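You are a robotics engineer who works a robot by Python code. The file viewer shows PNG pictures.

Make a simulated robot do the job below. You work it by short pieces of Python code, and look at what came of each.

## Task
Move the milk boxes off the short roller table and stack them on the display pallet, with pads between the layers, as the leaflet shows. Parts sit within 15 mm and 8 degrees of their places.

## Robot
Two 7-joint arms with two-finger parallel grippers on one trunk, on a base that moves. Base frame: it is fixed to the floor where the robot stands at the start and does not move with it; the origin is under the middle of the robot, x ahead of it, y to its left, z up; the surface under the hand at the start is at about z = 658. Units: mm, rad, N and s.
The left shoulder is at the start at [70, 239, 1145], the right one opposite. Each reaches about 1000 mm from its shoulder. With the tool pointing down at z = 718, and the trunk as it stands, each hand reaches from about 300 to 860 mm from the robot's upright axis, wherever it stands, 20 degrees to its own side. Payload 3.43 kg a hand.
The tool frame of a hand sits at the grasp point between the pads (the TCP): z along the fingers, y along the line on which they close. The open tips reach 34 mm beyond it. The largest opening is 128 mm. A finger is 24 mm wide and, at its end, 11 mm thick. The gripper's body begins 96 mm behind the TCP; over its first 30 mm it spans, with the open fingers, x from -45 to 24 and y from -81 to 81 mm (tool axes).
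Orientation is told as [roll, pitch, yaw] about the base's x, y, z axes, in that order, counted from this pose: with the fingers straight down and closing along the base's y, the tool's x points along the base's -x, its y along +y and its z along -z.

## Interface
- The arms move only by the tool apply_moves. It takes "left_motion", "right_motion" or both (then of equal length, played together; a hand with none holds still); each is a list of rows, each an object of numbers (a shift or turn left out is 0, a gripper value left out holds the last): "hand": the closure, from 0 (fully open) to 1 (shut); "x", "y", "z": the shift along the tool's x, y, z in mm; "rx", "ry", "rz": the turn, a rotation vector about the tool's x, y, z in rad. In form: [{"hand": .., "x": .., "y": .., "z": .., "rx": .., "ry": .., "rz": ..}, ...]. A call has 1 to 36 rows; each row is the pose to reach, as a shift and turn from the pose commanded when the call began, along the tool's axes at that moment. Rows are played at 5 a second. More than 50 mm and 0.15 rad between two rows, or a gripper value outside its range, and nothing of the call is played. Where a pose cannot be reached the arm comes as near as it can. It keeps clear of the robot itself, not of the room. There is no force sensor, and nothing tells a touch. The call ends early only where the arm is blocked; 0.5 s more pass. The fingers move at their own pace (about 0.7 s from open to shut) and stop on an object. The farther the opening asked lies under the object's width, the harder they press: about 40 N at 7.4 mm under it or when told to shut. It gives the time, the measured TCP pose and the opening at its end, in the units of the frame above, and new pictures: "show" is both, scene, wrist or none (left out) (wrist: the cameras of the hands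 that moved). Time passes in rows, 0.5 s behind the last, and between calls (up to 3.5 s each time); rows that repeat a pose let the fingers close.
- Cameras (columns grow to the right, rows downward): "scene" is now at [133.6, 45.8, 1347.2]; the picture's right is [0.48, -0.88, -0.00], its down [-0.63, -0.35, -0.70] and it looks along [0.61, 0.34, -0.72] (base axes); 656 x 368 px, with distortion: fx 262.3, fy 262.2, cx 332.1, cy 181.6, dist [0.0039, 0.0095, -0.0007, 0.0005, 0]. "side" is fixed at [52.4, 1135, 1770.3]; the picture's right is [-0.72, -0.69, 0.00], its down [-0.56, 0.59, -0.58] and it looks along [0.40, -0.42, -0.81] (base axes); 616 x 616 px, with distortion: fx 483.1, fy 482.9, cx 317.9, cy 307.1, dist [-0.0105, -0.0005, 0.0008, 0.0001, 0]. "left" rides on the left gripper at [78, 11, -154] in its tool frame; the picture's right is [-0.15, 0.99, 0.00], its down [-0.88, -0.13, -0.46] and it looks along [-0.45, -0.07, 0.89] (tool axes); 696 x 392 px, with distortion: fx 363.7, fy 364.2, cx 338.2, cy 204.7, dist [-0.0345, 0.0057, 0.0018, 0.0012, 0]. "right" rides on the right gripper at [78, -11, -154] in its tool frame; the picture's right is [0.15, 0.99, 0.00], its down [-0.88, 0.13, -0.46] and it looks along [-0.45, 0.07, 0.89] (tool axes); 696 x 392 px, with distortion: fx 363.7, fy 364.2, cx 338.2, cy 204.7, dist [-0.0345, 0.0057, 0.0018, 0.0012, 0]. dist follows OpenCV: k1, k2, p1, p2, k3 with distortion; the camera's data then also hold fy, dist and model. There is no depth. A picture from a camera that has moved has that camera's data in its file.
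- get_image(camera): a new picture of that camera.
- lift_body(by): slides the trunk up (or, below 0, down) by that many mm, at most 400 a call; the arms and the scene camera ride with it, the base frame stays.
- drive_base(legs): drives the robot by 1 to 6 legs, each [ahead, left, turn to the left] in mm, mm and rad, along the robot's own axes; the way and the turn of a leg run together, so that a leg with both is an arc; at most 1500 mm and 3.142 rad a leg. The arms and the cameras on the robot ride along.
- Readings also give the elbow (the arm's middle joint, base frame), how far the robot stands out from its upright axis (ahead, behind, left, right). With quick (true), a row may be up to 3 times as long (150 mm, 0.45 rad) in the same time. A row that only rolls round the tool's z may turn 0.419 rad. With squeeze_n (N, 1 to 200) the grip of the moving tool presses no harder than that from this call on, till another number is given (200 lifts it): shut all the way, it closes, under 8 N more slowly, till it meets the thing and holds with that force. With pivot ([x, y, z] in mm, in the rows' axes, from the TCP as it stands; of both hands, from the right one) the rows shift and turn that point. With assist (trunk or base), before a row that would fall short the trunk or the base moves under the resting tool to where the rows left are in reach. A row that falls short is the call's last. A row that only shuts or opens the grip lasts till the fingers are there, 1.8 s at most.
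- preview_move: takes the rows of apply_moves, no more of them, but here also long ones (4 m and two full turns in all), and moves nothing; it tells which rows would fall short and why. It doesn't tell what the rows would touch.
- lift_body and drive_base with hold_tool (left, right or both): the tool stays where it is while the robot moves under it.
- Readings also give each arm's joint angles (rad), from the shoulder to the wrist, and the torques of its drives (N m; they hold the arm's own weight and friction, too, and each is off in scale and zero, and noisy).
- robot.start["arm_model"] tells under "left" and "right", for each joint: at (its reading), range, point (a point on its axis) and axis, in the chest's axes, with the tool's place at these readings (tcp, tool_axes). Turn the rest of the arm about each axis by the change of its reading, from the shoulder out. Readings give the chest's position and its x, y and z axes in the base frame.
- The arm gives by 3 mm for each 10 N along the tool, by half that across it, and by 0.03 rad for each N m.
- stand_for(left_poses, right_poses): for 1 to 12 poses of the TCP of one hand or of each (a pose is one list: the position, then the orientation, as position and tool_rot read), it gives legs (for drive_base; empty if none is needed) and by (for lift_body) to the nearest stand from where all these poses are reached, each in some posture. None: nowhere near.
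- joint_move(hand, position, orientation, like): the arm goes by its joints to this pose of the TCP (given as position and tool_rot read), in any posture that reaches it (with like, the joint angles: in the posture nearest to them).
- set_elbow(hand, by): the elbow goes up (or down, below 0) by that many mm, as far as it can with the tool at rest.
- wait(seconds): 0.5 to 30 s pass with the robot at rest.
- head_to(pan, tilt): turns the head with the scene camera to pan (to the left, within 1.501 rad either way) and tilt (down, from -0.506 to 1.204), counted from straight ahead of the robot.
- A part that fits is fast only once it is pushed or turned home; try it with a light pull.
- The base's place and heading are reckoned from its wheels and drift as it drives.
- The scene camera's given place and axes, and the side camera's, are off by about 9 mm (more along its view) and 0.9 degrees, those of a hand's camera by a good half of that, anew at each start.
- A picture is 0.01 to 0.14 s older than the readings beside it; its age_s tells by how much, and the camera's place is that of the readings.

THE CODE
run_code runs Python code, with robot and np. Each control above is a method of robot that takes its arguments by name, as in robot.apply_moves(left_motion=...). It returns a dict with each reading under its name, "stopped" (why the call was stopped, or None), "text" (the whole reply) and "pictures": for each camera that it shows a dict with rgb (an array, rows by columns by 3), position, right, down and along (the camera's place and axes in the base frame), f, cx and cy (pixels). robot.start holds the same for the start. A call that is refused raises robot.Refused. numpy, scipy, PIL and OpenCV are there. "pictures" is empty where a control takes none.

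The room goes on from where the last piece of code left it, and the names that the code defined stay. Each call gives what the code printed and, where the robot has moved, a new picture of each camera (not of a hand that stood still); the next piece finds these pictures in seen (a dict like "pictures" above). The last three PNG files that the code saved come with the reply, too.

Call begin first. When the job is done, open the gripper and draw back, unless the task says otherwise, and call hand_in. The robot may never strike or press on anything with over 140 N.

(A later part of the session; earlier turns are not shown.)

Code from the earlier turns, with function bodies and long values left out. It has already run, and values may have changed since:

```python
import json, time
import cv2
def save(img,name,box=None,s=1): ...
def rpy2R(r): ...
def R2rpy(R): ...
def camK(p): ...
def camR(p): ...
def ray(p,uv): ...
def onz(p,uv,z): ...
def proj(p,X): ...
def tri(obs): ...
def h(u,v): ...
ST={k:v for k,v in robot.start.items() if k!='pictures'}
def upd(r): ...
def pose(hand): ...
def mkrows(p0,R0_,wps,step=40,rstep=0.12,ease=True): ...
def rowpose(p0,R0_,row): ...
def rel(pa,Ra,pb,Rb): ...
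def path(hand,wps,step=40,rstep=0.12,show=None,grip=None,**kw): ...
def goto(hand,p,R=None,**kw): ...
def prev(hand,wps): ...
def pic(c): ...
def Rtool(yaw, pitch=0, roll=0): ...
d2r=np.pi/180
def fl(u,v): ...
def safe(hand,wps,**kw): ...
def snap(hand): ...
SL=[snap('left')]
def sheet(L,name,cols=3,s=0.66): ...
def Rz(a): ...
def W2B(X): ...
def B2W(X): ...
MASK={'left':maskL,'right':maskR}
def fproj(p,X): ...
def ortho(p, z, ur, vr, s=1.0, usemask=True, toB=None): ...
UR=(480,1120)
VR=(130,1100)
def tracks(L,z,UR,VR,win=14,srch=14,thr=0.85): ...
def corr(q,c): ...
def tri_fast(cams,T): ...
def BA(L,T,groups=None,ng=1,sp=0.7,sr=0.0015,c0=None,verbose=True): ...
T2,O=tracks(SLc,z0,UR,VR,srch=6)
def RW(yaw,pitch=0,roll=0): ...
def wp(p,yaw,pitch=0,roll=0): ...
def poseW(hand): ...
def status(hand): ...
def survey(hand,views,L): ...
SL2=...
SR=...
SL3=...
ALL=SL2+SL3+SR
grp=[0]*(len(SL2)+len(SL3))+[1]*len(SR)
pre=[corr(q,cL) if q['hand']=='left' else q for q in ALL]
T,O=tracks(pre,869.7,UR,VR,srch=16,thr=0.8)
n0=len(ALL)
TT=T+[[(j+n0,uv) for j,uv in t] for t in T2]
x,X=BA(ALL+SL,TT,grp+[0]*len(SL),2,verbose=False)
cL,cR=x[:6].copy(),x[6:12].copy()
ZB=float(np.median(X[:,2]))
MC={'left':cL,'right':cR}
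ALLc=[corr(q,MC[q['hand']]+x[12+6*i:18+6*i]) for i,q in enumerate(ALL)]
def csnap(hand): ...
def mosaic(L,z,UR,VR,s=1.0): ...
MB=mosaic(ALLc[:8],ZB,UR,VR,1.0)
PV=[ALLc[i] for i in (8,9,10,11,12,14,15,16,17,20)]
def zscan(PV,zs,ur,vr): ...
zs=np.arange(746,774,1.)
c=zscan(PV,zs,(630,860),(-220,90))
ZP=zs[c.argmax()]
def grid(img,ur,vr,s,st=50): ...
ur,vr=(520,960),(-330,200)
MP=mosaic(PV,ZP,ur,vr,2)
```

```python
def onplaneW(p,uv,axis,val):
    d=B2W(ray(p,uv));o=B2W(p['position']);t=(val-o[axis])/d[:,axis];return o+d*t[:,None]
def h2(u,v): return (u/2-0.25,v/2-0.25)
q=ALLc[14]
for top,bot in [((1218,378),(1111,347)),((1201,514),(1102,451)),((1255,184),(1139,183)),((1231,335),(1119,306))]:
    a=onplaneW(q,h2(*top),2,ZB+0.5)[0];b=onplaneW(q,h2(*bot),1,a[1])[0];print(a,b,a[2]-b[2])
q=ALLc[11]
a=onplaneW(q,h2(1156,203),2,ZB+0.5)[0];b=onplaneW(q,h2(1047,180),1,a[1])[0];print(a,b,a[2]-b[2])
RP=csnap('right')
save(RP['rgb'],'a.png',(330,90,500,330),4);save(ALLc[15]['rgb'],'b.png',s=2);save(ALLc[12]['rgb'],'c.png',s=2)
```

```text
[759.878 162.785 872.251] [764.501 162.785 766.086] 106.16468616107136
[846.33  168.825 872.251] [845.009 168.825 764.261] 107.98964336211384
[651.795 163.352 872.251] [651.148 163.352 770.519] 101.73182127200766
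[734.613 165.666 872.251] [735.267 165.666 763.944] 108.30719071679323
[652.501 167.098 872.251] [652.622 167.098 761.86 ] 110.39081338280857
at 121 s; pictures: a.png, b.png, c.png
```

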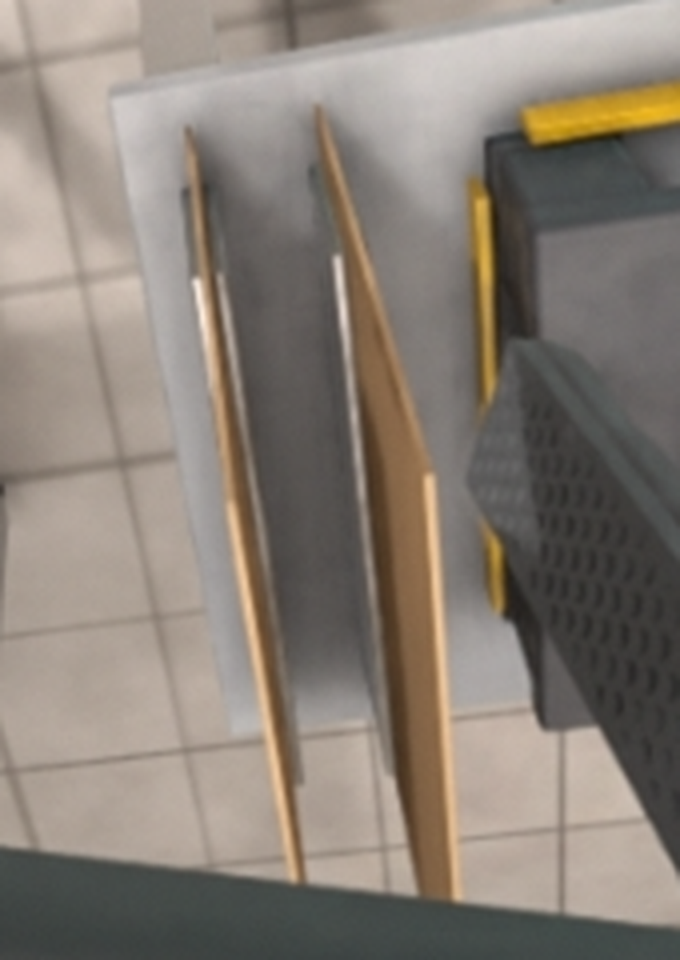

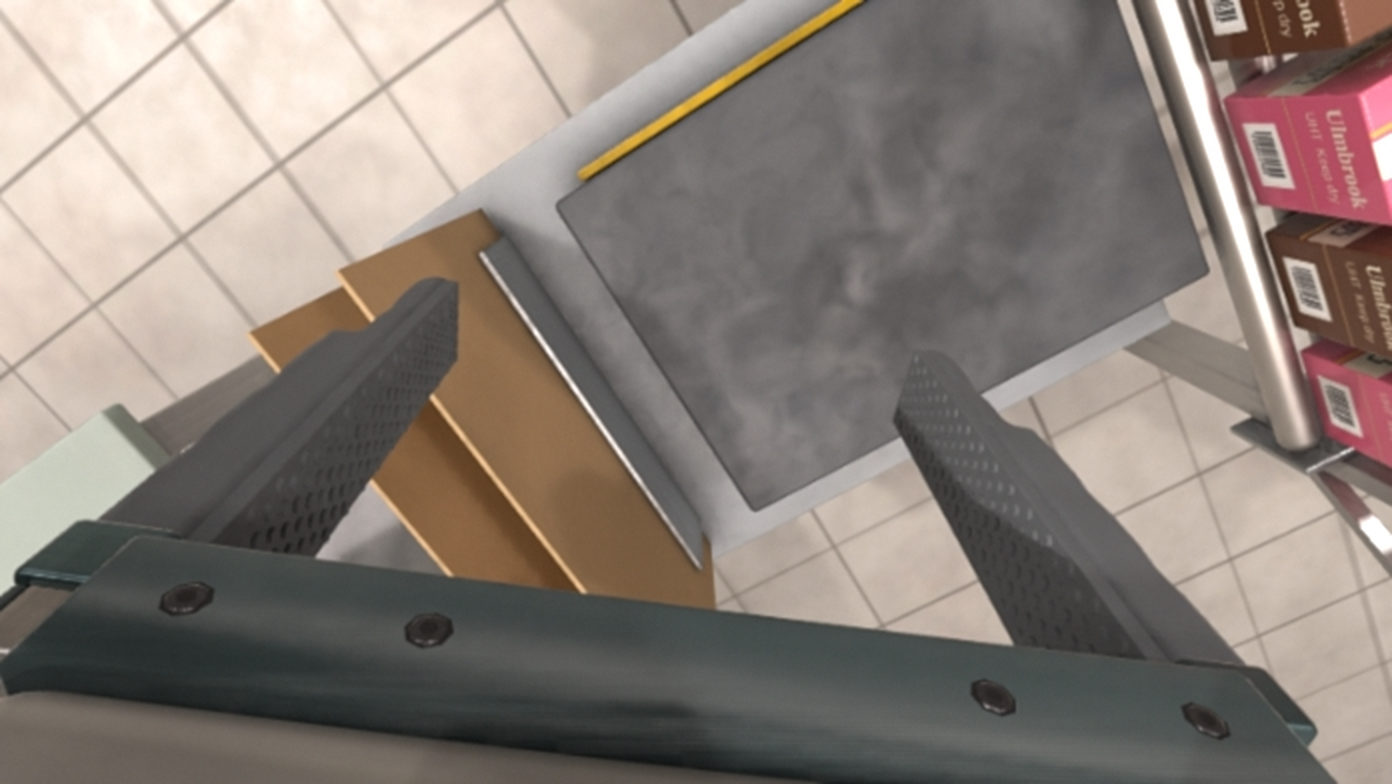

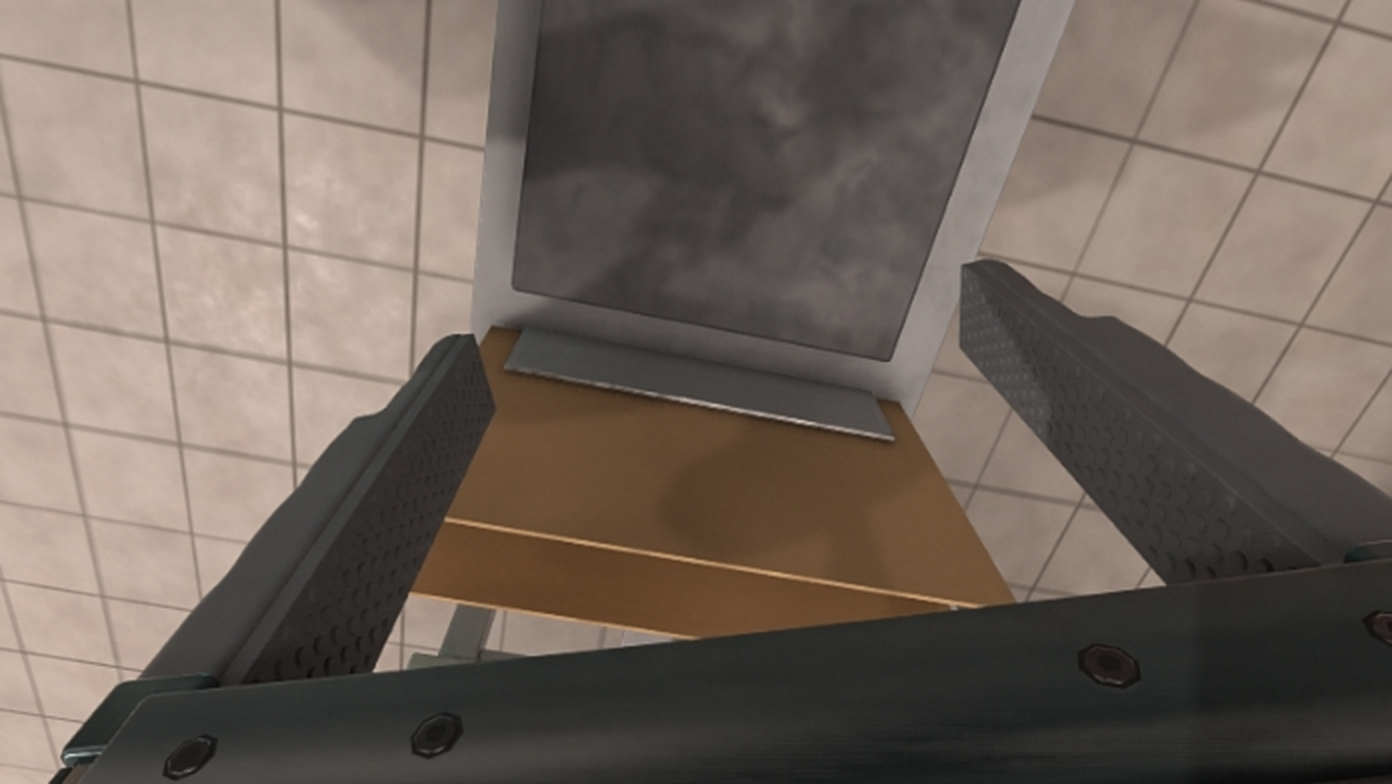

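```python
def c4(u,v): return (330+u/4-0.375,90+v/4-0.375)
def triW(obs):
    X,e=tri(obs);return np.round(B2W(X),1),np.array(e).ravel()
print('pad1 top F',triW([(RP,c4(430,474)),(ALLc[15],h2(340,271))]))
print('pad2 top F',triW([(RP,c4(231,502)),(ALLc[15],h2(251,333))]))
print('pad1 bot F',triW([(RP,c4(319,103)),(ALLc[15],h2(480,210)),(ALLc[12],h2(492,326)),(ALLc[14],h2(415,73))]))
print('pad1 bot B',triW([(ALLc[15],h2(709,534)),(ALLc[12],h2(899,402))]))
print('holder top F',triW([(ALLc[15],h2(482,254)),(ALLc[12],h2(504,369)),(ALLc[14],h2(386,103)),(ALLc[11],h2(196,40))]))
print('holder top B',triW([(ALLc[15],h2(700,568)),(ALLc[12],h2(894,439)),(ALLc[14],h2(443,542))]))
# templates
M2=mosaic(ALLc[:8],ZB+0.5,UR,VR,2.0)
def crop(M,u,v,a,s=2,hu=55,hv=108,ur=UR,vr=VR):
    cx,cy=(vr[1]-v)*s,(ur[1]-u)*s
    A=cv2.getRotationMatrix2D((cx,cy),-a,1.0);A[:,2]+=[hv*s-cx,hu*s-cy]
    return cv2.warpAffine(M,A,(2*hv*s+1,2*hu*s+1),flags=cv2.INTER_CUBIC)
G0={'T':(1120-415/1.3,1100-810.5/1.3,0.45),'P':(1120-692/1.3,1100-811.5/1.3,0.3),'B':(1120-419/1.3,1100-257.5/1.3,-0.2)}
ims=[]
for k,g in G0.items():
    t=crop(M2,*g);t=cv2.resize(t,None,fx=2,fy=2,interpolation=cv2.INTER_CUBIC);cx,cy=433-.5,221-.5
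    for sx in(-1,1):
        for sy in(-1,1):
            x0,y0=int(round(cx+sx*97*4)),int(round(cy+sy*43*4));cv2.line(t,(x0,y0),(x0-sx*40,y0),(255,255,0),1);cv2.line(t,(x0,y0),(x0,y0-sy*40),(255,255,0),1)
    ims.append(t)
save(np.vstack(ims),'a.png')
```

```text
pad1 top F (array([ 556.2, -345.5,  941.1]), array([ 0.6, -0.6, -0.4,  0.9]))
pad2 top F (array([ 556.3, -406.1,  941.2]), array([ 0.4, -0.5, -0.3,  0.7]))
pad1 bot F (array([ 555.4, -345.8,  660.9]), array([ 0. ,  0.2, -0.5, -0.2,  0.6, -0.3, -0.1, -0.4]))
pad1 bot B (array([ 937.2, -340.5,  662. ]), array([-0.1,  2.2, -1.5, -1.8]))
holder top F (array([ 587.2, -335.8,  760.3]), array([-0.2,  0.4,  0.8, -1. , -0.2, -0.9, -1.1, -0.1]))
holder top B (array([ 908.4, -337.3,  754.8]), array([-0. ,  0.2, -0.1, -0.2, -0. , -0. ]))
at 121 s; pictures: a.png
```

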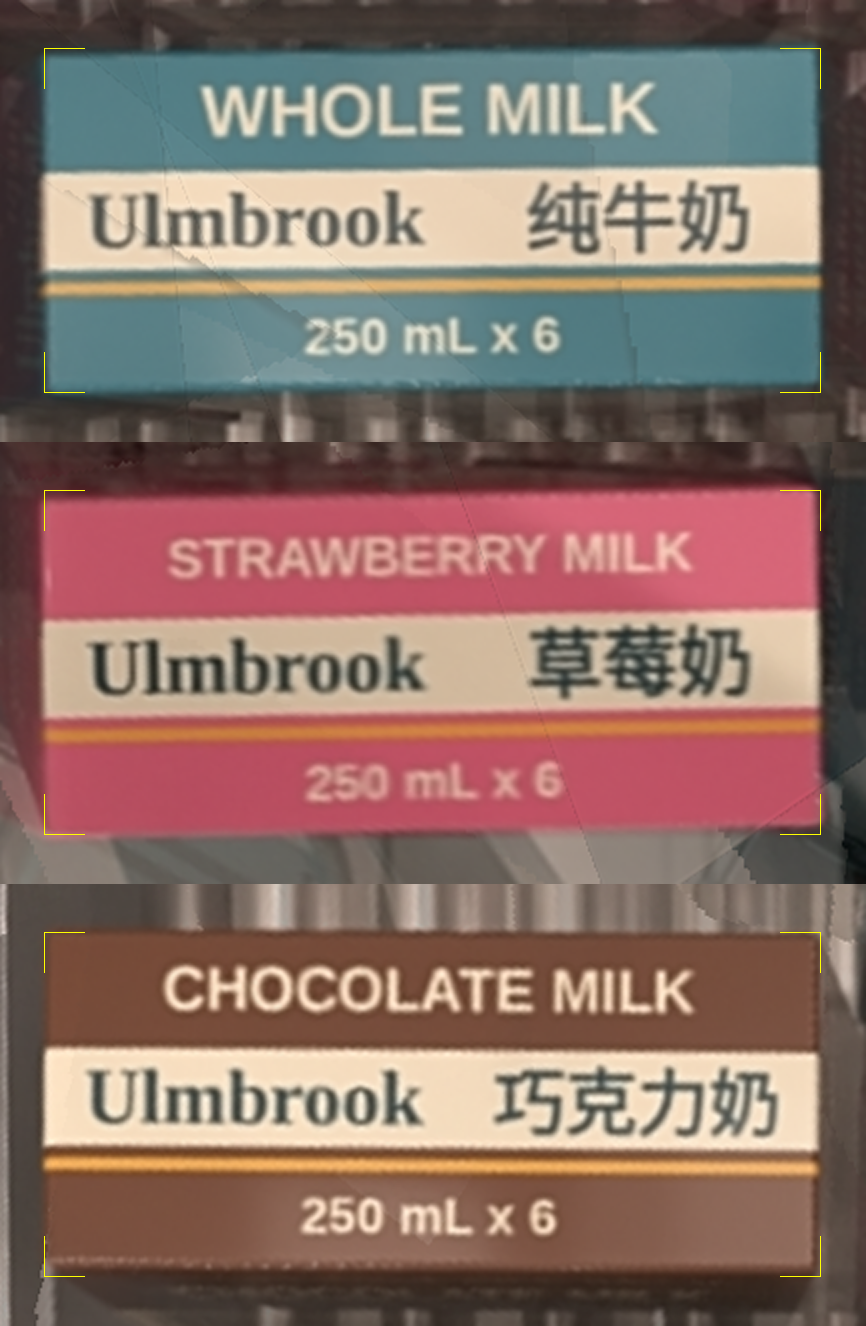

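```python
from scipy.optimize import minimize
from scipy.ndimage import map_coordinates
G0={'T':(G0['T'][0]+0.6,G0['T'][1],0.89),'P':(G0['P'][0],G0['P'][1],1.1),'B':(G0['B'][0]+1.4,G0['B'][1]+0.25,-0.57)}
TP={}
for k,g in G0.items():
    t=crop(M2,*g,hu=40,hv=95);t=cv2.GaussianBlur(t[...,1].astype(np.float32),(0,0),1.0)[::2,::2];TP[k]=t
TA,TBb=np.meshgrid(np.arange(40,-41,-1.),np.arange(95,-96,-1.),indexing='ij')
def bsample(q,u,v,yaw,z,tilt=(0,0)):
    c,s=np.cos(yaw*d2r),np.sin(yaw*d2r)
    X=np.stack([u+c*TA-s*TBb,v+s*TA+c*TBb,z+tilt[0]*TA+tilt[1]*TBb],-1)
    return fproj(q,W2B(X))
def hp(a,m,s1):
    m=m.astype(np.float32);f=lambda s:cv2.GaussianBlur(a*m,(0,0),s)/np.maximum(cv2.GaussianBlur(m,(0,0),s),1e-3)
    return f(s1)-f(max(6,3*s1))
def locate(qs,col,u,v,yaw,z,fitz=False,rng=12,extra=None):
    if isinstance(qs,dict): qs=[qs]
    D=[]
    for q in qs:
        g=q['rgb'][...,1].astype(np.float32);mk=q.get('mask',MASK[q['hand']] if 'hand' in q else np.full(g.shape,255,np.uint8))
        m=bsample(q,u,v,yaw,z).astype(np.float32);k=cv2.remap(mk,m[...,0],m[...,1],cv2.INTER_NEAREST)>0
        if k.mean()>0.25: D.append((q,g,mk))
    if not D: return None
    def score(x,s1):
        tot=0;wt=0
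        for q,g,mk in D:
            m=bsample(q,x[0],x[1],x[2],x[3] if len(x)>3 else z).astype(np.float32)
            k=cv2.remap(mk,m[...,0],m[...,1],cv2.INTER_NEAREST)>0
            if k.mean()<0.1: continue
            a=hp(cv2.remap(g,m[...,0],m[...,1],cv2.INTER_LINEAR),k,s1)[k];b=hp(TP[col],k,s1)[k]
            tot+=k.mean()*np.corrcoef(a,b)[0,1];wt+=k.mean()
        return -tot/max(wt,1e-6)
    best=min(((score([u+a,v+b,yaw],2.5),a,b) for a in np.arange(-rng,rng+1,4) for b in np.arange(-rng,rng+1,4)))
    x=np.array([u+best[1],v+best[2],yaw]+([z] if fitz else []),float)
    for s1,st in((2.0,2.),(0.8,0.7)):
        sim=np.vstack([x,x+st*np.diag([1,1,0.6,2][:len(x)])])
        r=minimize(score,x,args=(s1,),method='Nelder-Mead',options=dict(initial_simplex=sim,xatol=0.03,fatol=1e-4));x=r.x
    return np.r_[x,-r.fun]
COL=['TPTT','BBTB','PTPB','BPT','PBP']
BOX={}
t0=time.time()
for i,row in enumerate(COL):
    for j,c in enumerate(row):
        r=locate(ALLc[:8],c,587+107*i,263+213*j,0,ZB+0.5,rng=4)
        BOX[i,j]=dict(c=c,u=r[0],v=r[1],yaw=r[2]);print(i,j,c,r)
print(time.time()-t0)
```

```text
0 0 T [588.53  262.574  -1.776   0.991]
0 1 P [587.7   475.776   1.09    0.995]
0 2 T [586.468 688.426   1.351   0.989]
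0 3 T [585.452 901.227  -1.476   0.985]
1 0 B [695.438 262.932  -0.953   0.99 ]
1 1 B [694.315 475.858   1.677   0.985]
1 2 T [693.365 689.015   1.966   0.987]
1 3 B [692.208 901.641   0.97    0.977]
2 0 P [802.662 263.842   1.731   0.989]
2 1 T [801.374 476.526   0.863   0.989]
2 2 P [800.566 689.727  -1.545   0.984]
2 3 B [799.091 902.184  -0.576   0.995]
3 0 B [909.178 263.94    1.396   0.99 ]
3 1 P [908.612 477.31   -1.457   0.987]
3 2 T [907.302 689.968  -0.558   0.989]
4 0 P [1016.496  264.845    0.916    0.968]
4 1 B [1015.213  477.511   -0.75     0.983]
4 2 P [1014.583  690.723    0.797    0.989]
52.58279752731323
at 121 s; pictures: none, as the robot has not moved
```

```python
def toolcam(hand,L):
    # mean camera pose in the tool frame (corrected)
    P=np.mean([q['tR'].T@(q['position']-q['tp']) for q in L],0);R=np.mean([camR(q)@q['tR'] for q in L],0)
    o=dict(L[0]);o['position']=P;o['right'],o['down'],o['along']=R;return corr(o,MC[hand])
TC={'left':toolcam('left',SL+SL2+SL3),'right':toolcam('right',SR)}
print(TC['left']['position'],TC['right']['position'])
ims=[]
for hand,q in(('left',ALLc[12]),('right',RP)):
    ys=np.arange(-110,110,0.25);zs=np.arange(-70,45,0.25);Z,Y=np.meshgrid(zs,ys,indexing='ij')
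    m=fproj(TC[hand],np.stack([np.full_like(Y,12),Y,Z],-1)).astype(np.float32)
    o=cv2.remap(q['rgb'],m[...,0],m[...,1],cv2.INTER_CUBIC);o=np.clip(o*1.5,0,255).astype(np.uint8)
    for y in(-84,-75,-64,64,75,84): cv2.line(o,(int((y+110)*4),0),(int((y+110)*4),459),(255,255,0),1)
    for z in(-40,-20,0,20,34): cv2.line(o,(0,int((z+70)*4)),(879,int((z+70)*4)),(0,255,255),1);cv2.putText(o,str(z),(430,int((z+70)*4)-3),0,0.5,(0,255,255))
    ims.append(o)
save(np.vstack(ims),'a.png',s=1.3)
```

```text
[  75.082    0.365 -149.174] [  78.207  -12.534 -159.862]
at 121 s; pictures: a.png
```

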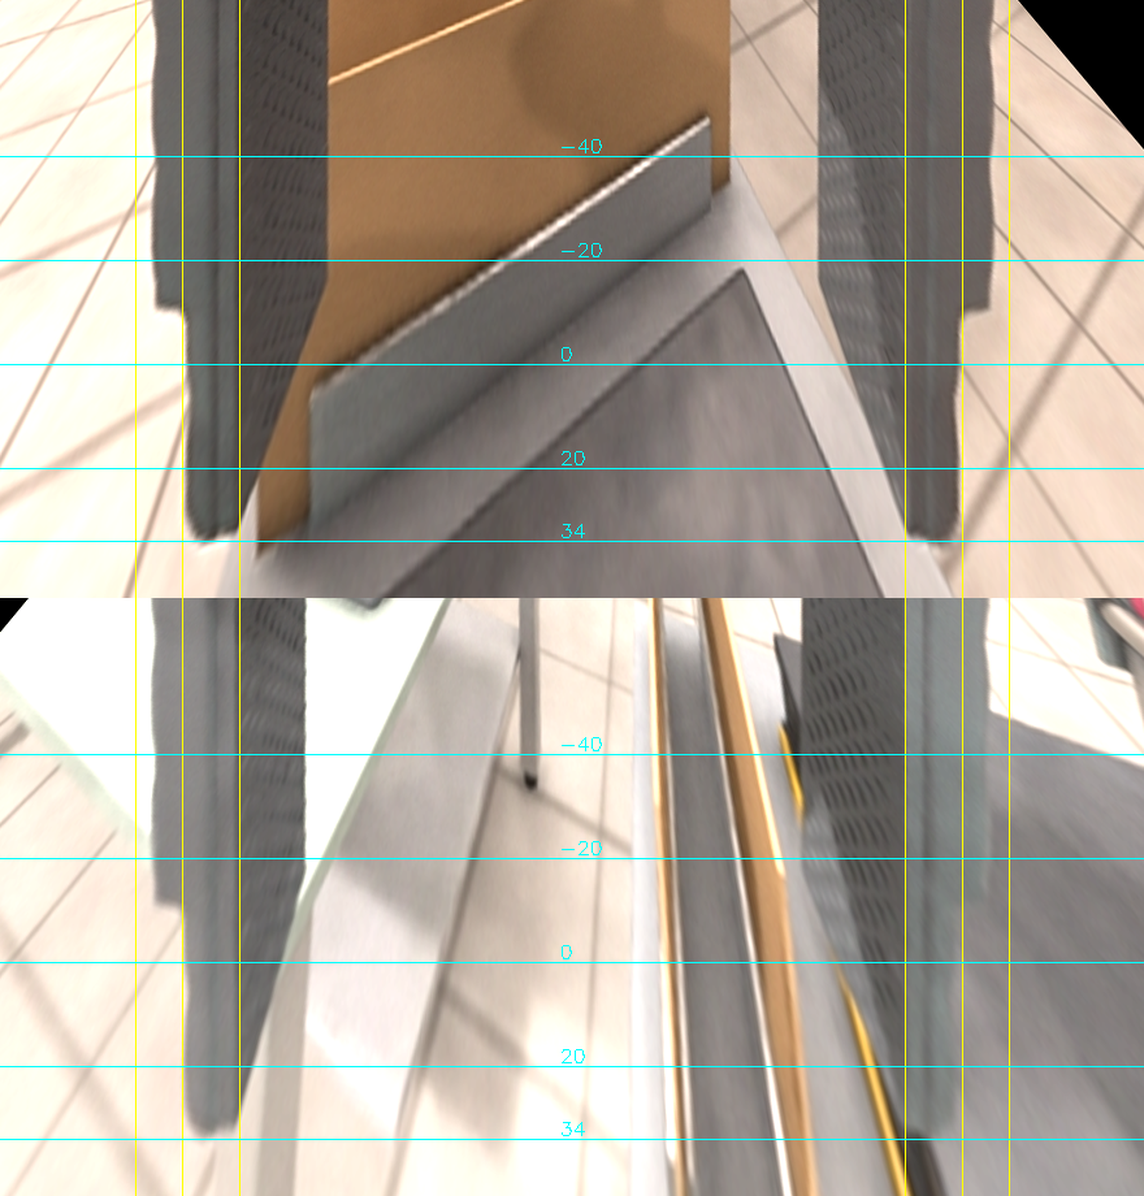

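```python
def fmask(hand,op):
    mk=np.full((392,696),255,np.uint8);c=TC[hand]
    def hull(xs,ys,zs):
        P=np.array([[a,b,d] for a in xs for b in ys for d in zs],float);uv=fproj(c,P);uv=uv[uv[:,0]>-999]
        cv2.fillConvexPoly(mk,cv2.convexHull(np.int32(np.round(uv))),0)
    for s in(-1,1):
        hull((-13,13),(s*(op/2-1),s*(op/2+12)),(-12,35))
        for z0_,z1 in((-45,-9),(-75,-45),(-97,-75)): hull((-13,13),(s*(op/2-1),s*(op/2+19)),(z0_,z1))
    poly={'left':[[0,392],[20,360],[60,338],[195,334],[575,285],[696,272],[696,392]],'right':[[0,392],[0,275],[30,255],[165,268],[500,311],[610,320],[670,345],[696,392]]}[hand]
    cv2.fillPoly(mk,[np.int32(poly)],0)
    return cv2.erode(mk,np.ones((5,5),np.uint8))
def csnap(hand):
    q=corr(snap(hand),MC[hand]);q['mask']=fmask(hand,ST[hand+'_opening']);return q
def ortho(p,z,ur,vr,s=1.0,usemask=True,toB=None):
    us=np.arange(ur[1],ur[0],-1/s);vs=np.arange(vr[1],vr[0],-1/s)
    U,V=np.meshgrid(us,vs,indexing='ij');X=(toB or W2B)(np.stack([U,V,np.full_like(U,z)],-1))
    m=fproj(p,X).astype(np.float32)
    o=cv2.remap(p['rgb'],m[...,0],m[...,1],cv2.INTER_CUBIC)
    mk=p.get('mask',MASK[p['hand']]) if (usemask and 'hand' in p) else np.full(p['rgb'].shape[:2],255,np.uint8)
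    return o,cv2.remap(mk,m[...,0],m[...,1],cv2.INTER_NEAREST),m
def setgrip(hand,mm,n=1,**kw):
    v=float(np.clip(1-mm/128,0,1))
    r=upd(robot.apply_moves(**{hand+'_motion':[{'hand':v}]*n},**kw));return ST[hand+'_opening']
def settle(hand,p,yaw,tol=1.2,n=2,step=20,pitch=0,roll=0):
    for i in range(n):
        a,e=poseW(hand)
        if np.linalg.norm(a-np.array(p))<tol and abs(e[0]-yaw)<0.35 and np.abs(e[1:]-[pitch,roll]).max()<0.35: break
        goto(hand,*wp(p,yaw,pitch,roll),step=step)
ZT=872.0
PC=np.array([733.5,-74.0]);PA=0.2
def slot(a,b):
    c,s=np.cos(PA*d2r),np.sin(PA*d2r);return PC+[c*a-s*b,s*a+c*b]
def hover(ij,via=(),h=110):
    b=BOX[ij]
    safe('left',list(via)+[wp((b['u'],b['v'],ZT+h),b['yaw']-90)],grip=1-96/128)
    upd(robot.wait(seconds=0.5))
    q=csnap('left');r=locate(q,b['c'],b['u'],b['v'],b['yaw'],ZT,rng=8)
    print('hover',ij,b['c'],'seen',r,'shift',r[:3]-[b['u'],b['v'],b['yaw']]);status('left')
    if r[3]<0.85: raise RuntimeError('bad match')
    b.update(u=r[0],v=r[1],yaw=r[2]);return q
q=hover((2,1),[wp((820,300,1080),-90)])
save((q['rgb']*(0.6+0.4*(q['mask'][...,None]>0))).astype(np.uint8),'a.png')
```

```text
hover (2, 1) T seen [802.397 476.683   0.909   0.979] shift [1.024 0.158 0.047]
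left [802.4 474.6 983.4] [-89.44  -0.11   0.29] open 96.0 elbow [ 575.  725. 1235.] q [1.464, 1.651, -1.511, 2.053, 1.553, -1.524, -0.634] chest z 1234.4
at 126 s; pictures: scene, left, side, a.png
```

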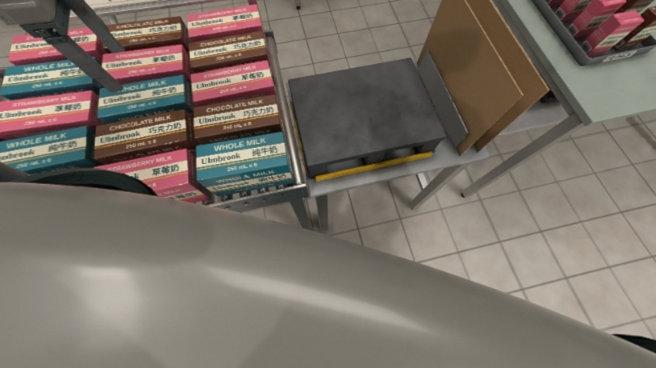

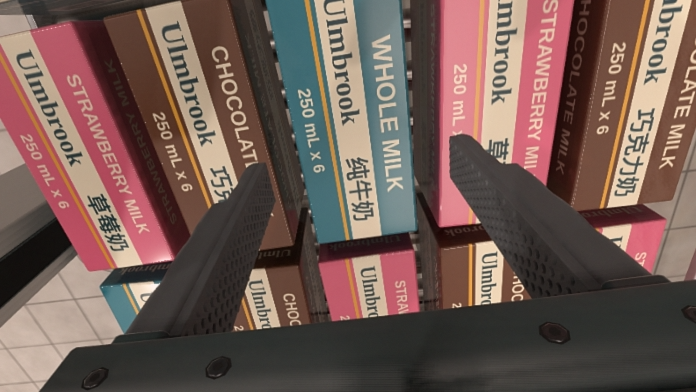

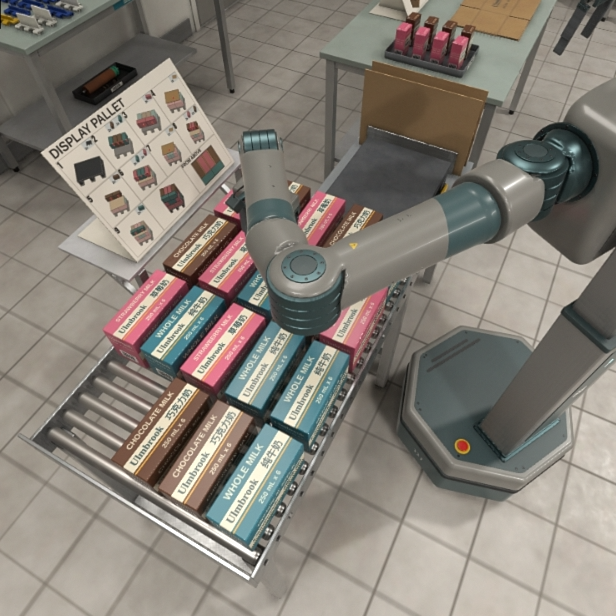

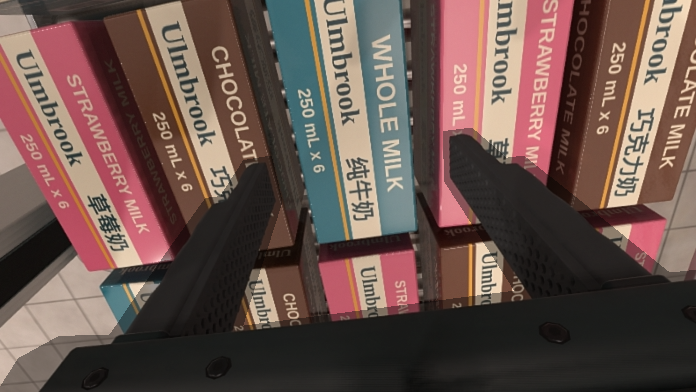

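```python
def inhand(col):
    # box top pose in the tool frame, as if the tool stood at the W origin with yaw -90
    q=snap('left');c=dict(TC['left']);R=RW(-90)
    c['position']=R@TC['left']['position'];c['right'],c['down'],c['along']=camR(TC['left'])@R.T
    c['rgb']=q['rgb'];c['mask']=fmask('left',ST['left_opening'])
    return locate(c,col,0,0,0,5,fitz=True,rng=4)
def grab(ij):
    b=BOX[ij];y=b['yaw']-90
    goto('left',*wp((b['u'],b['v'],ZT+48),y),step=25)
    settle('left',(b['u'],b['v'],ZT+48),y);status('left')
    goto('left',*wp((b['u'],b['v'],ZT-5),y),step=15);status('left')
    a,e=poseW('left')
    if abs(a[2]-(ZT-5))>3.5: raise RuntimeError('not down')
    setgrip('left',0);print('grip',ST['left_opening']);status('left')
    ih0=inhand(b['c']);print('in hand',ih0)
    a,e=poseW('left')
    goto('left',*wp((a[0],a[1],ZT+15),y),step=8);status('left')
    ih=inhand(b['c']);print('in hand',ih)
    return ih
ih=grab((2,1))
```

```text
left [803.  475.6 919.1] [-88.98  -0.23  -0.11] open 96.0 elbow [ 581.  718. 1231.] q [1.354, 1.627, -1.592, 2.028, 1.473, -1.356, -0.616] chest z 1234.4
left [801.6 478.2 867. ] [-88.98  -0.23  -0.11] open 96.0 elbow [ 592.  715. 1228.] q [1.269, 1.597, -1.649, 1.99, 1.414, -1.223, -0.607] chest z 1234.4
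grip 85.9
left [800.4 478.1 867. ] [-89.04  -0.11   0.06] open 85.9 elbow [ 590.  713. 1226.] q [1.267, 1.599, -1.649, 1.993, 1.412, -1.22, -0.606] chest z 1234.4
in hand [-0.094 -0.484 -0.104  4.053  0.969]
left [802.8 477.  886.7] [-88.98  -0.11  -0.06] open 85.9 elbow [ 584.  719. 1229.] q [1.285, 1.613, -1.614, 2.012, 1.435, -1.269, -0.609] chest z 1233.5
in hand [-0.091 -0.373 -0.099  4.213  0.964]
at 133 s; pictures: scene, left, side
```

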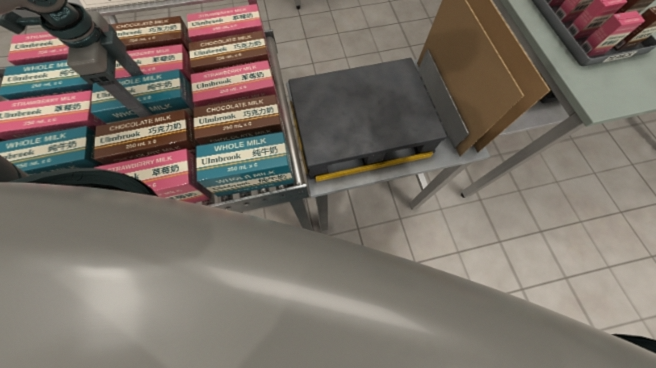

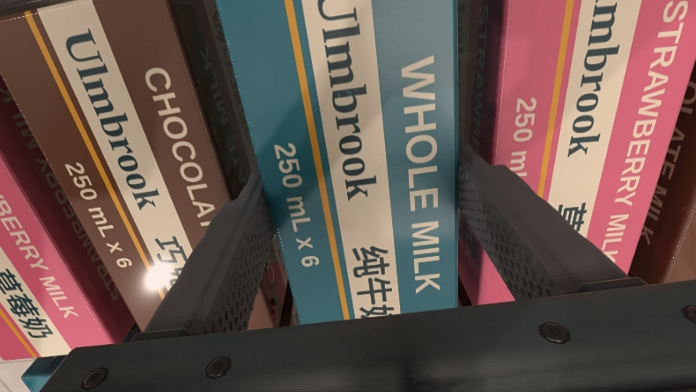

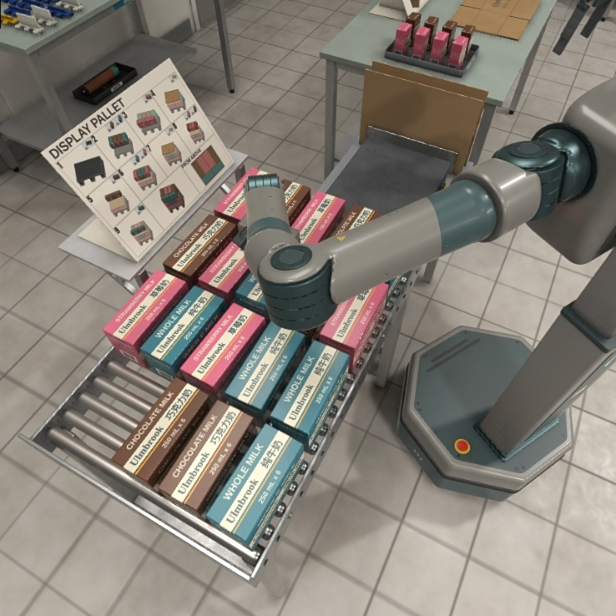

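```python
q=csnap('left');b=BOX[1,1];print(locate(q,b['c'],b['u'],b['v'],b['yaw'],ZT,fitz=True,rng=4),b)
print(ST['left_joint torques'])
b=BOX[2,1]
goto('left',*wp((b['u'],b['v'],1015),b['yaw']-90),step=25);status('left');print(ST['left_joint torques'])
s=slot(44,-155.5)
safe('left',[wp((780,100,1015),-45),wp((s[0],-120,1015),0),wp((s[0],s[1],1000),PA)],step=35);status('left')
print(inhand('T'))
RP2=csnap('right');save(RP2['rgb'],'a.png',s=2)
r=upd(robot.head_to(pan=0.0,tilt=0.85))
```

```text
[695.001 475.523   1.619 872.025   0.956] {'c': 'B', 'u': np.float64(694.3149485210124), 'v': np.float64(475.85796700616083), 'yaw': np.float64(1.6773485233324252)}
[13.1, 11.25, 14.61, 0.72, 0.09, -0.26, 0.14]
left [ 801.2  477.8 1016.4] [-89.55   0.46   0.23] open 85.9 elbow [ 569.  727. 1243.] q [1.408, 1.662, -1.367, 2.058, 1.604, -1.593, -0.641] chest z 1233.5
[12.61, 7.08, 15.33, -0.73, 0.15, -0.08, 0.11]
left [ 781.6 -229.   998.9] [0.29 0.17 0.34] open 85.9 elbow [ 710.  108. 1214.] q [1.503, -0.012, -1.408, 0.941, 1.412, -1.662, 1.471] chest z 1235.6
[-0.104 -0.423 -0.105  4.143  0.975]
at 143 s; pictures: scene, right, left, side, a.png
```

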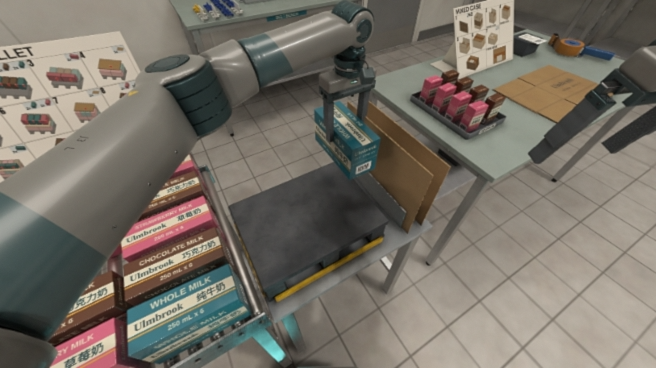

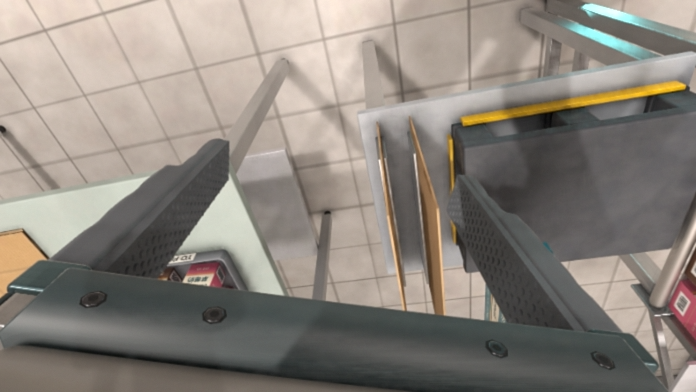

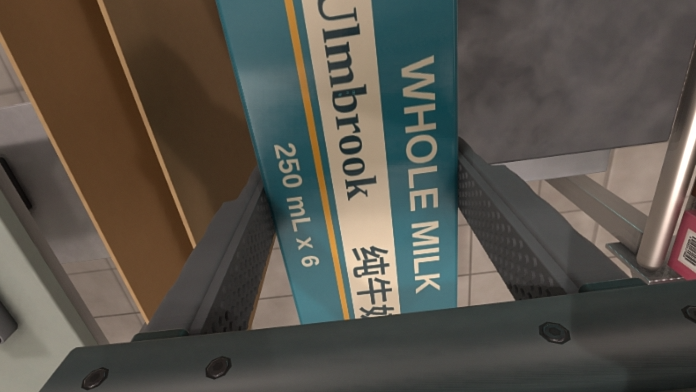

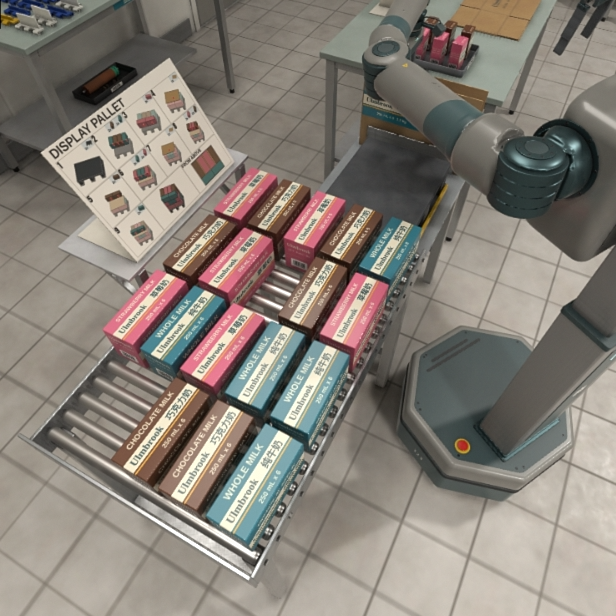

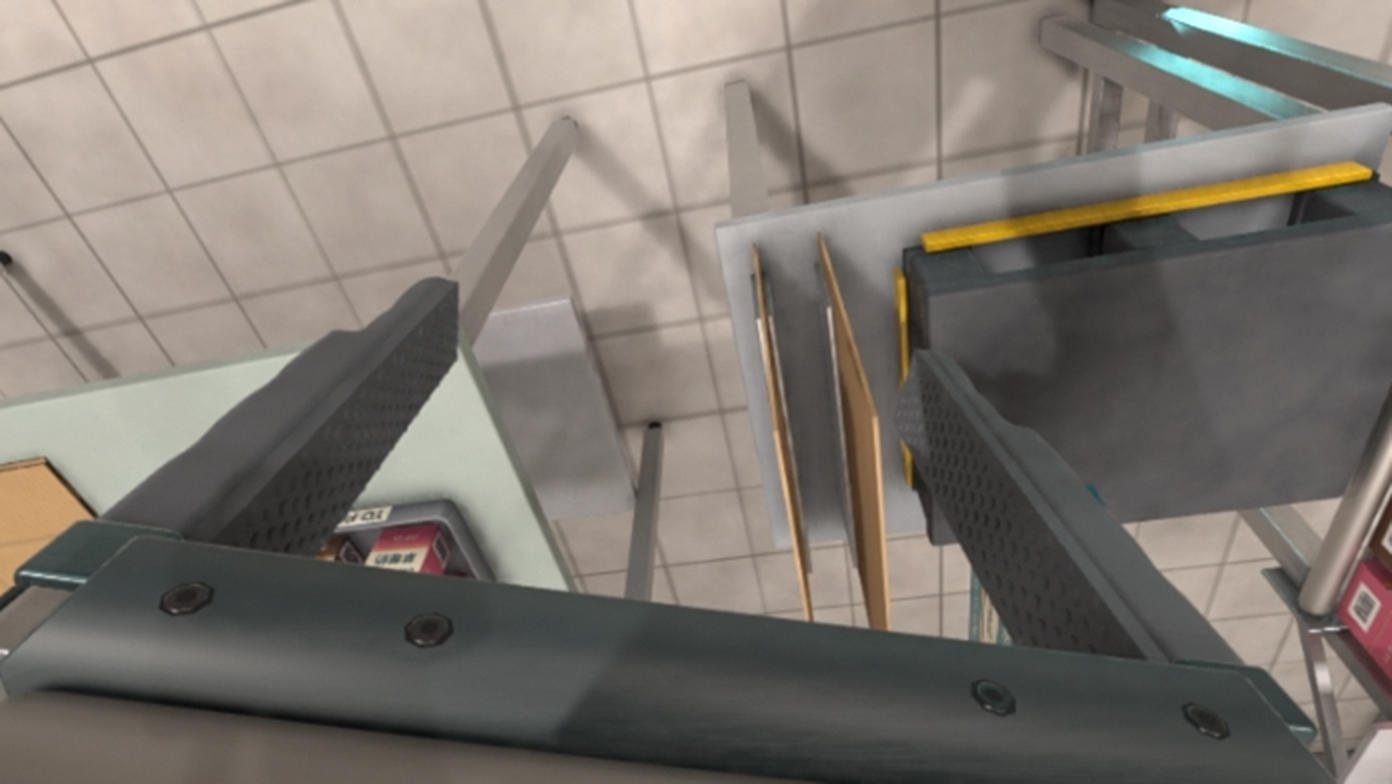

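```python
OBS=wp((400,-320,1030),22,35)
safe('right',[OBS]);status('right')
goto('left',*wp((s[0],s[1],885),PA),step=25);settle('left',(s[0],s[1],885),PA);status('left')
RP2=csnap('right')
def drawbox(q,u,v,yaw,ztop,H=112,img=None,s=2,L=197,Wd=86):
    if img is None: img=cv2.resize(q['rgb'],None,fx=s,fy=s,interpolation=cv2.INTER_CUBIC)
    c,sn=np.cos(yaw*d2r),np.sin(yaw*d2r)
    P=np.array([[u+c*a-sn*b,v+sn*a+c*b,z] for z in(ztop,ztop-H) for a,b in((-Wd/2,-L/2),(Wd/2,-L/2),(Wd/2,L/2),(-Wd/2,L/2))])
    uv=(fproj(q,W2B(P))+0.5)*s-0.5
    for p in uv: cv2.circle(img,tuple(np.int32(np.round(p))),2,(255,255,0),-1)
    return img
a,e=poseW('left')
img=drawbox(RP2,a[0],a[1],e[0]+90,a[2]+4.2);img=drawbox(RP2,PC[0],PC[1],PA,758,H=100,img=img,L=400,Wd=300)
save(img[::-1,::-1],'a.png')
```

```text
right hand would fall short: row 1 (row 1: joint 7 at its end (1 is at the shoulder); short by 26.0 mm and 0.157 rad; another posture of the arm reaches the last pose; with assist the robot looks for a place from which the rows are in reach)
Traceback (most recent call last):
  File "code28", line 3, in <module>
    safe('right',[OBS]);status('right')
    ~~~~^^^^^^^^^^^^^^^
  File "code8", line 10, in safe
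    print(t); raise RuntimeError('unreachable')
              ^^^^^^^^^^^^^^^^^^^^^^^^^^^^^^^^^
RuntimeError: unreachable
at 143 s; pictures: scene, side
```

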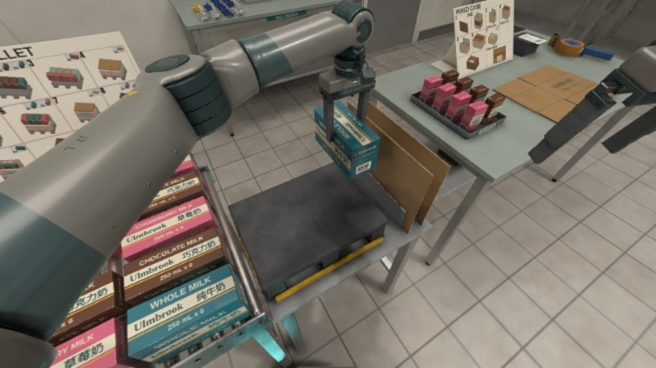

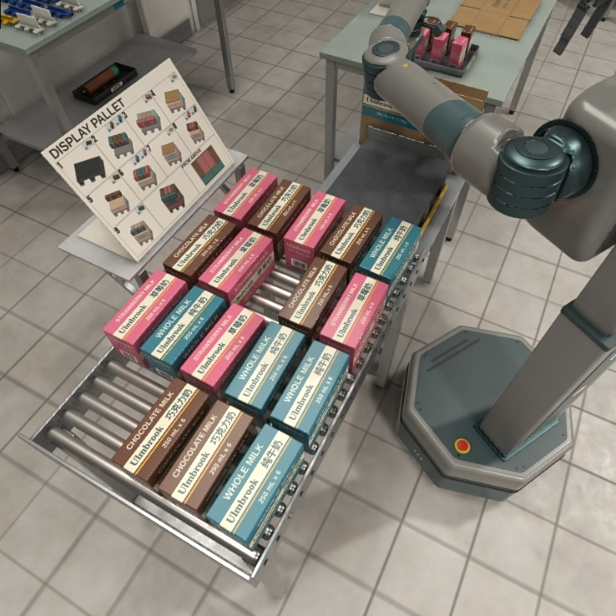

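```python
for c in [((410,-270,1030),10,35),((410,-250,1030),5,35),((420,-220,1030),0,35),((420,-220,1060),-5,30)]:
    t=prev('right',[wp(*c)]);print(c,t[:100])
    if 'every row' in t: OBS=wp(*c);break
safe('right',[OBS]);status('right')
goto('left',*wp((s[0],s[1],885),PA),step=25);settle('left',(s[0],s[1],885),PA);status('left')
RP2=csnap('right')
def drawbox(q,u,v,yaw,ztop,H=112,img=None,s=2,L=197,Wd=86):
    if img is None: img=cv2.resize(q['rgb'],None,fx=s,fy=s,interpolation=cv2.INTER_CUBIC)
    c,sn=np.cos(yaw*d2r),np.sin(yaw*d2r)
    P=np.array([[u+c*a-sn*b,v+sn*a+c*b,z] for z in(ztop,ztop-H) for a,b in((-Wd/2,-L/2),(Wd/2,-L/2),(Wd/2,L/2),(-Wd/2,L/2))])
    uv=(fproj(q,W2B(P))+0.5)*s-0.5
    for p in uv: cv2.circle(img,tuple(np.int32(np.round(p))),2,(255,255,0),-1)
    return img
a,e=poseW('left')
img=drawbox(RP2,a[0],a[1],e[0]+90,a[2]+4.2);img=drawbox(RP2,PC[0],PC[1],PA,758,H=100,img=img,L=400,Wd=300)
save(img[::-1,::-1],'a.png')
```

```text
((410, -270, 1030), 10, 35) right hand would fall short: row 1 (row 1: joint 4 at its end (1 is at the shoulder); short by 56.0 
((410, -250, 1030), 5, 35) right hand would fall short: row 1 (row 1: joint 4 at its end (1 is at the shoulder); short by 84.0 
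((420, -220, 1030), 0, 35) right hand would fall short: row 1 (row 1: joint 4 at its end (1 is at the shoulder); short by 112.0
((420, -220, 1060), -5, 30) right hand would fall short: row 1 (row 1: joint 4 at its end (1 is at the shoulder); short by 95.0 
right hand would fall short: row 1 (row 1: joint 7 at its end (1 is at the shoulder); short by 26.0 mm and 0.157 rad; another posture of the arm reaches the last pose; with assist the robot looks for a place from which the rows are in reach)
Traceback (most recent call last):
  File "code29", line 5, in <module>
    safe('right',[OBS]);status('right')
    ~~~~^^^^^^^^^^^^^^^
  File "code8", line 10, in safe
    print(t); raise RuntimeError('unreachable')
              ^^^^^^^^^^^^^^^^^^^^^^^^^^^^^^^^^
RuntimeError: unreachable
at 143 s; pictures: scene, side
```

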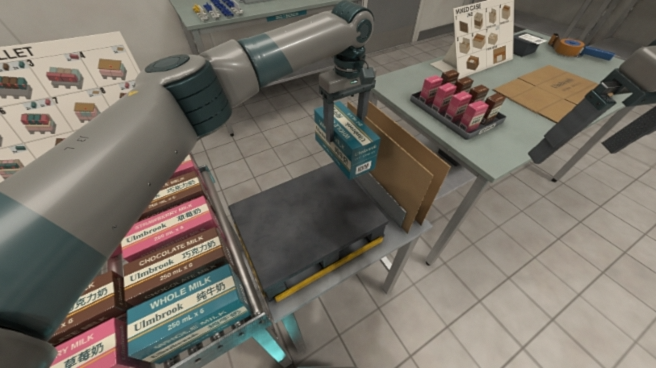

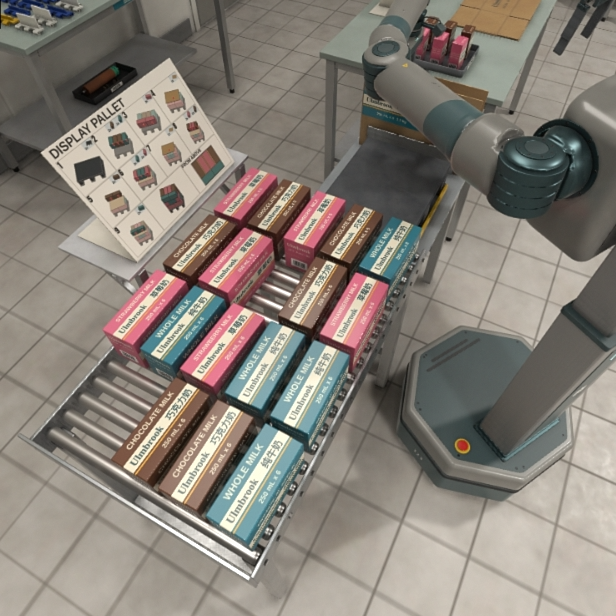

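```python
OBS=None
for c in [((450,-330,1040),15,25),((450,-360,1060),15,20),((450,-380,1080),10,20),((440,-400,1100),5,20)]:
    t=prev('right',[wp(*c)]);print(c,t[:100])
    if 'every row' in t: OBS=wp(*c);break
if OBS: safe('right',[OBS]);status('right')
goto('left',*wp((s[0],s[1],885),PA),step=25);settle('left',(s[0],s[1],885),PA);status('left')
RP2=csnap('right')
def drawbox(q,u,v,yaw,ztop,H=112,img=None,s=2,L=197,Wd=86):
    if img is None: img=cv2.resize(q['rgb'],None,fx=s,fy=s,interpolation=cv2.INTER_CUBIC)
    c,sn=np.cos(yaw*d2r),np.sin(yaw*d2r)
    P=np.array([[u+c*a-sn*b,v+sn*a+c*b,z] for z in(ztop,ztop-H) for a,b in((-Wd/2,-L/2),(Wd/2,-L/2),(Wd/2,L/2),(-Wd/2,L/2))])
    uv=(fproj(q,W2B(P))+0.5)*s-0.5
    for p in uv: cv2.circle(img,tuple(np.int32(np.round(p))),2,(255,255,0),-1)
    return img
a,e=poseW('left')
img=drawbox(RP2,a[0],a[1],e[0]+90,a[2]+4.2);img=drawbox(RP2,PC[0],PC[1],PA,758,H=100,img=img,L=400,Wd=300)
save(img[::-1,::-1],'a.png')
```

```text
((450, -330, 1040), 15, 25) every row is in reach
right [ 451.  -327.1 1040.8] [15.18 24.87 -0.06] open 128.0 elbow [  43. -483. 1252.] q [1.707, 1.3, -1.66, 2.34, -1.637, 1.155, -2.866] chest z 1235.6
left [ 776.  -231.4  884.9] [ 0.34 -0.06  0.  ] open 85.9 elbow [ 697.  105. 1152.] q [1.356, -0.03, -1.47, 0.888, 1.337, -1.511, 1.445] chest z 1235.8
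at 150 s; pictures: scene, right, left, side, a.png
```

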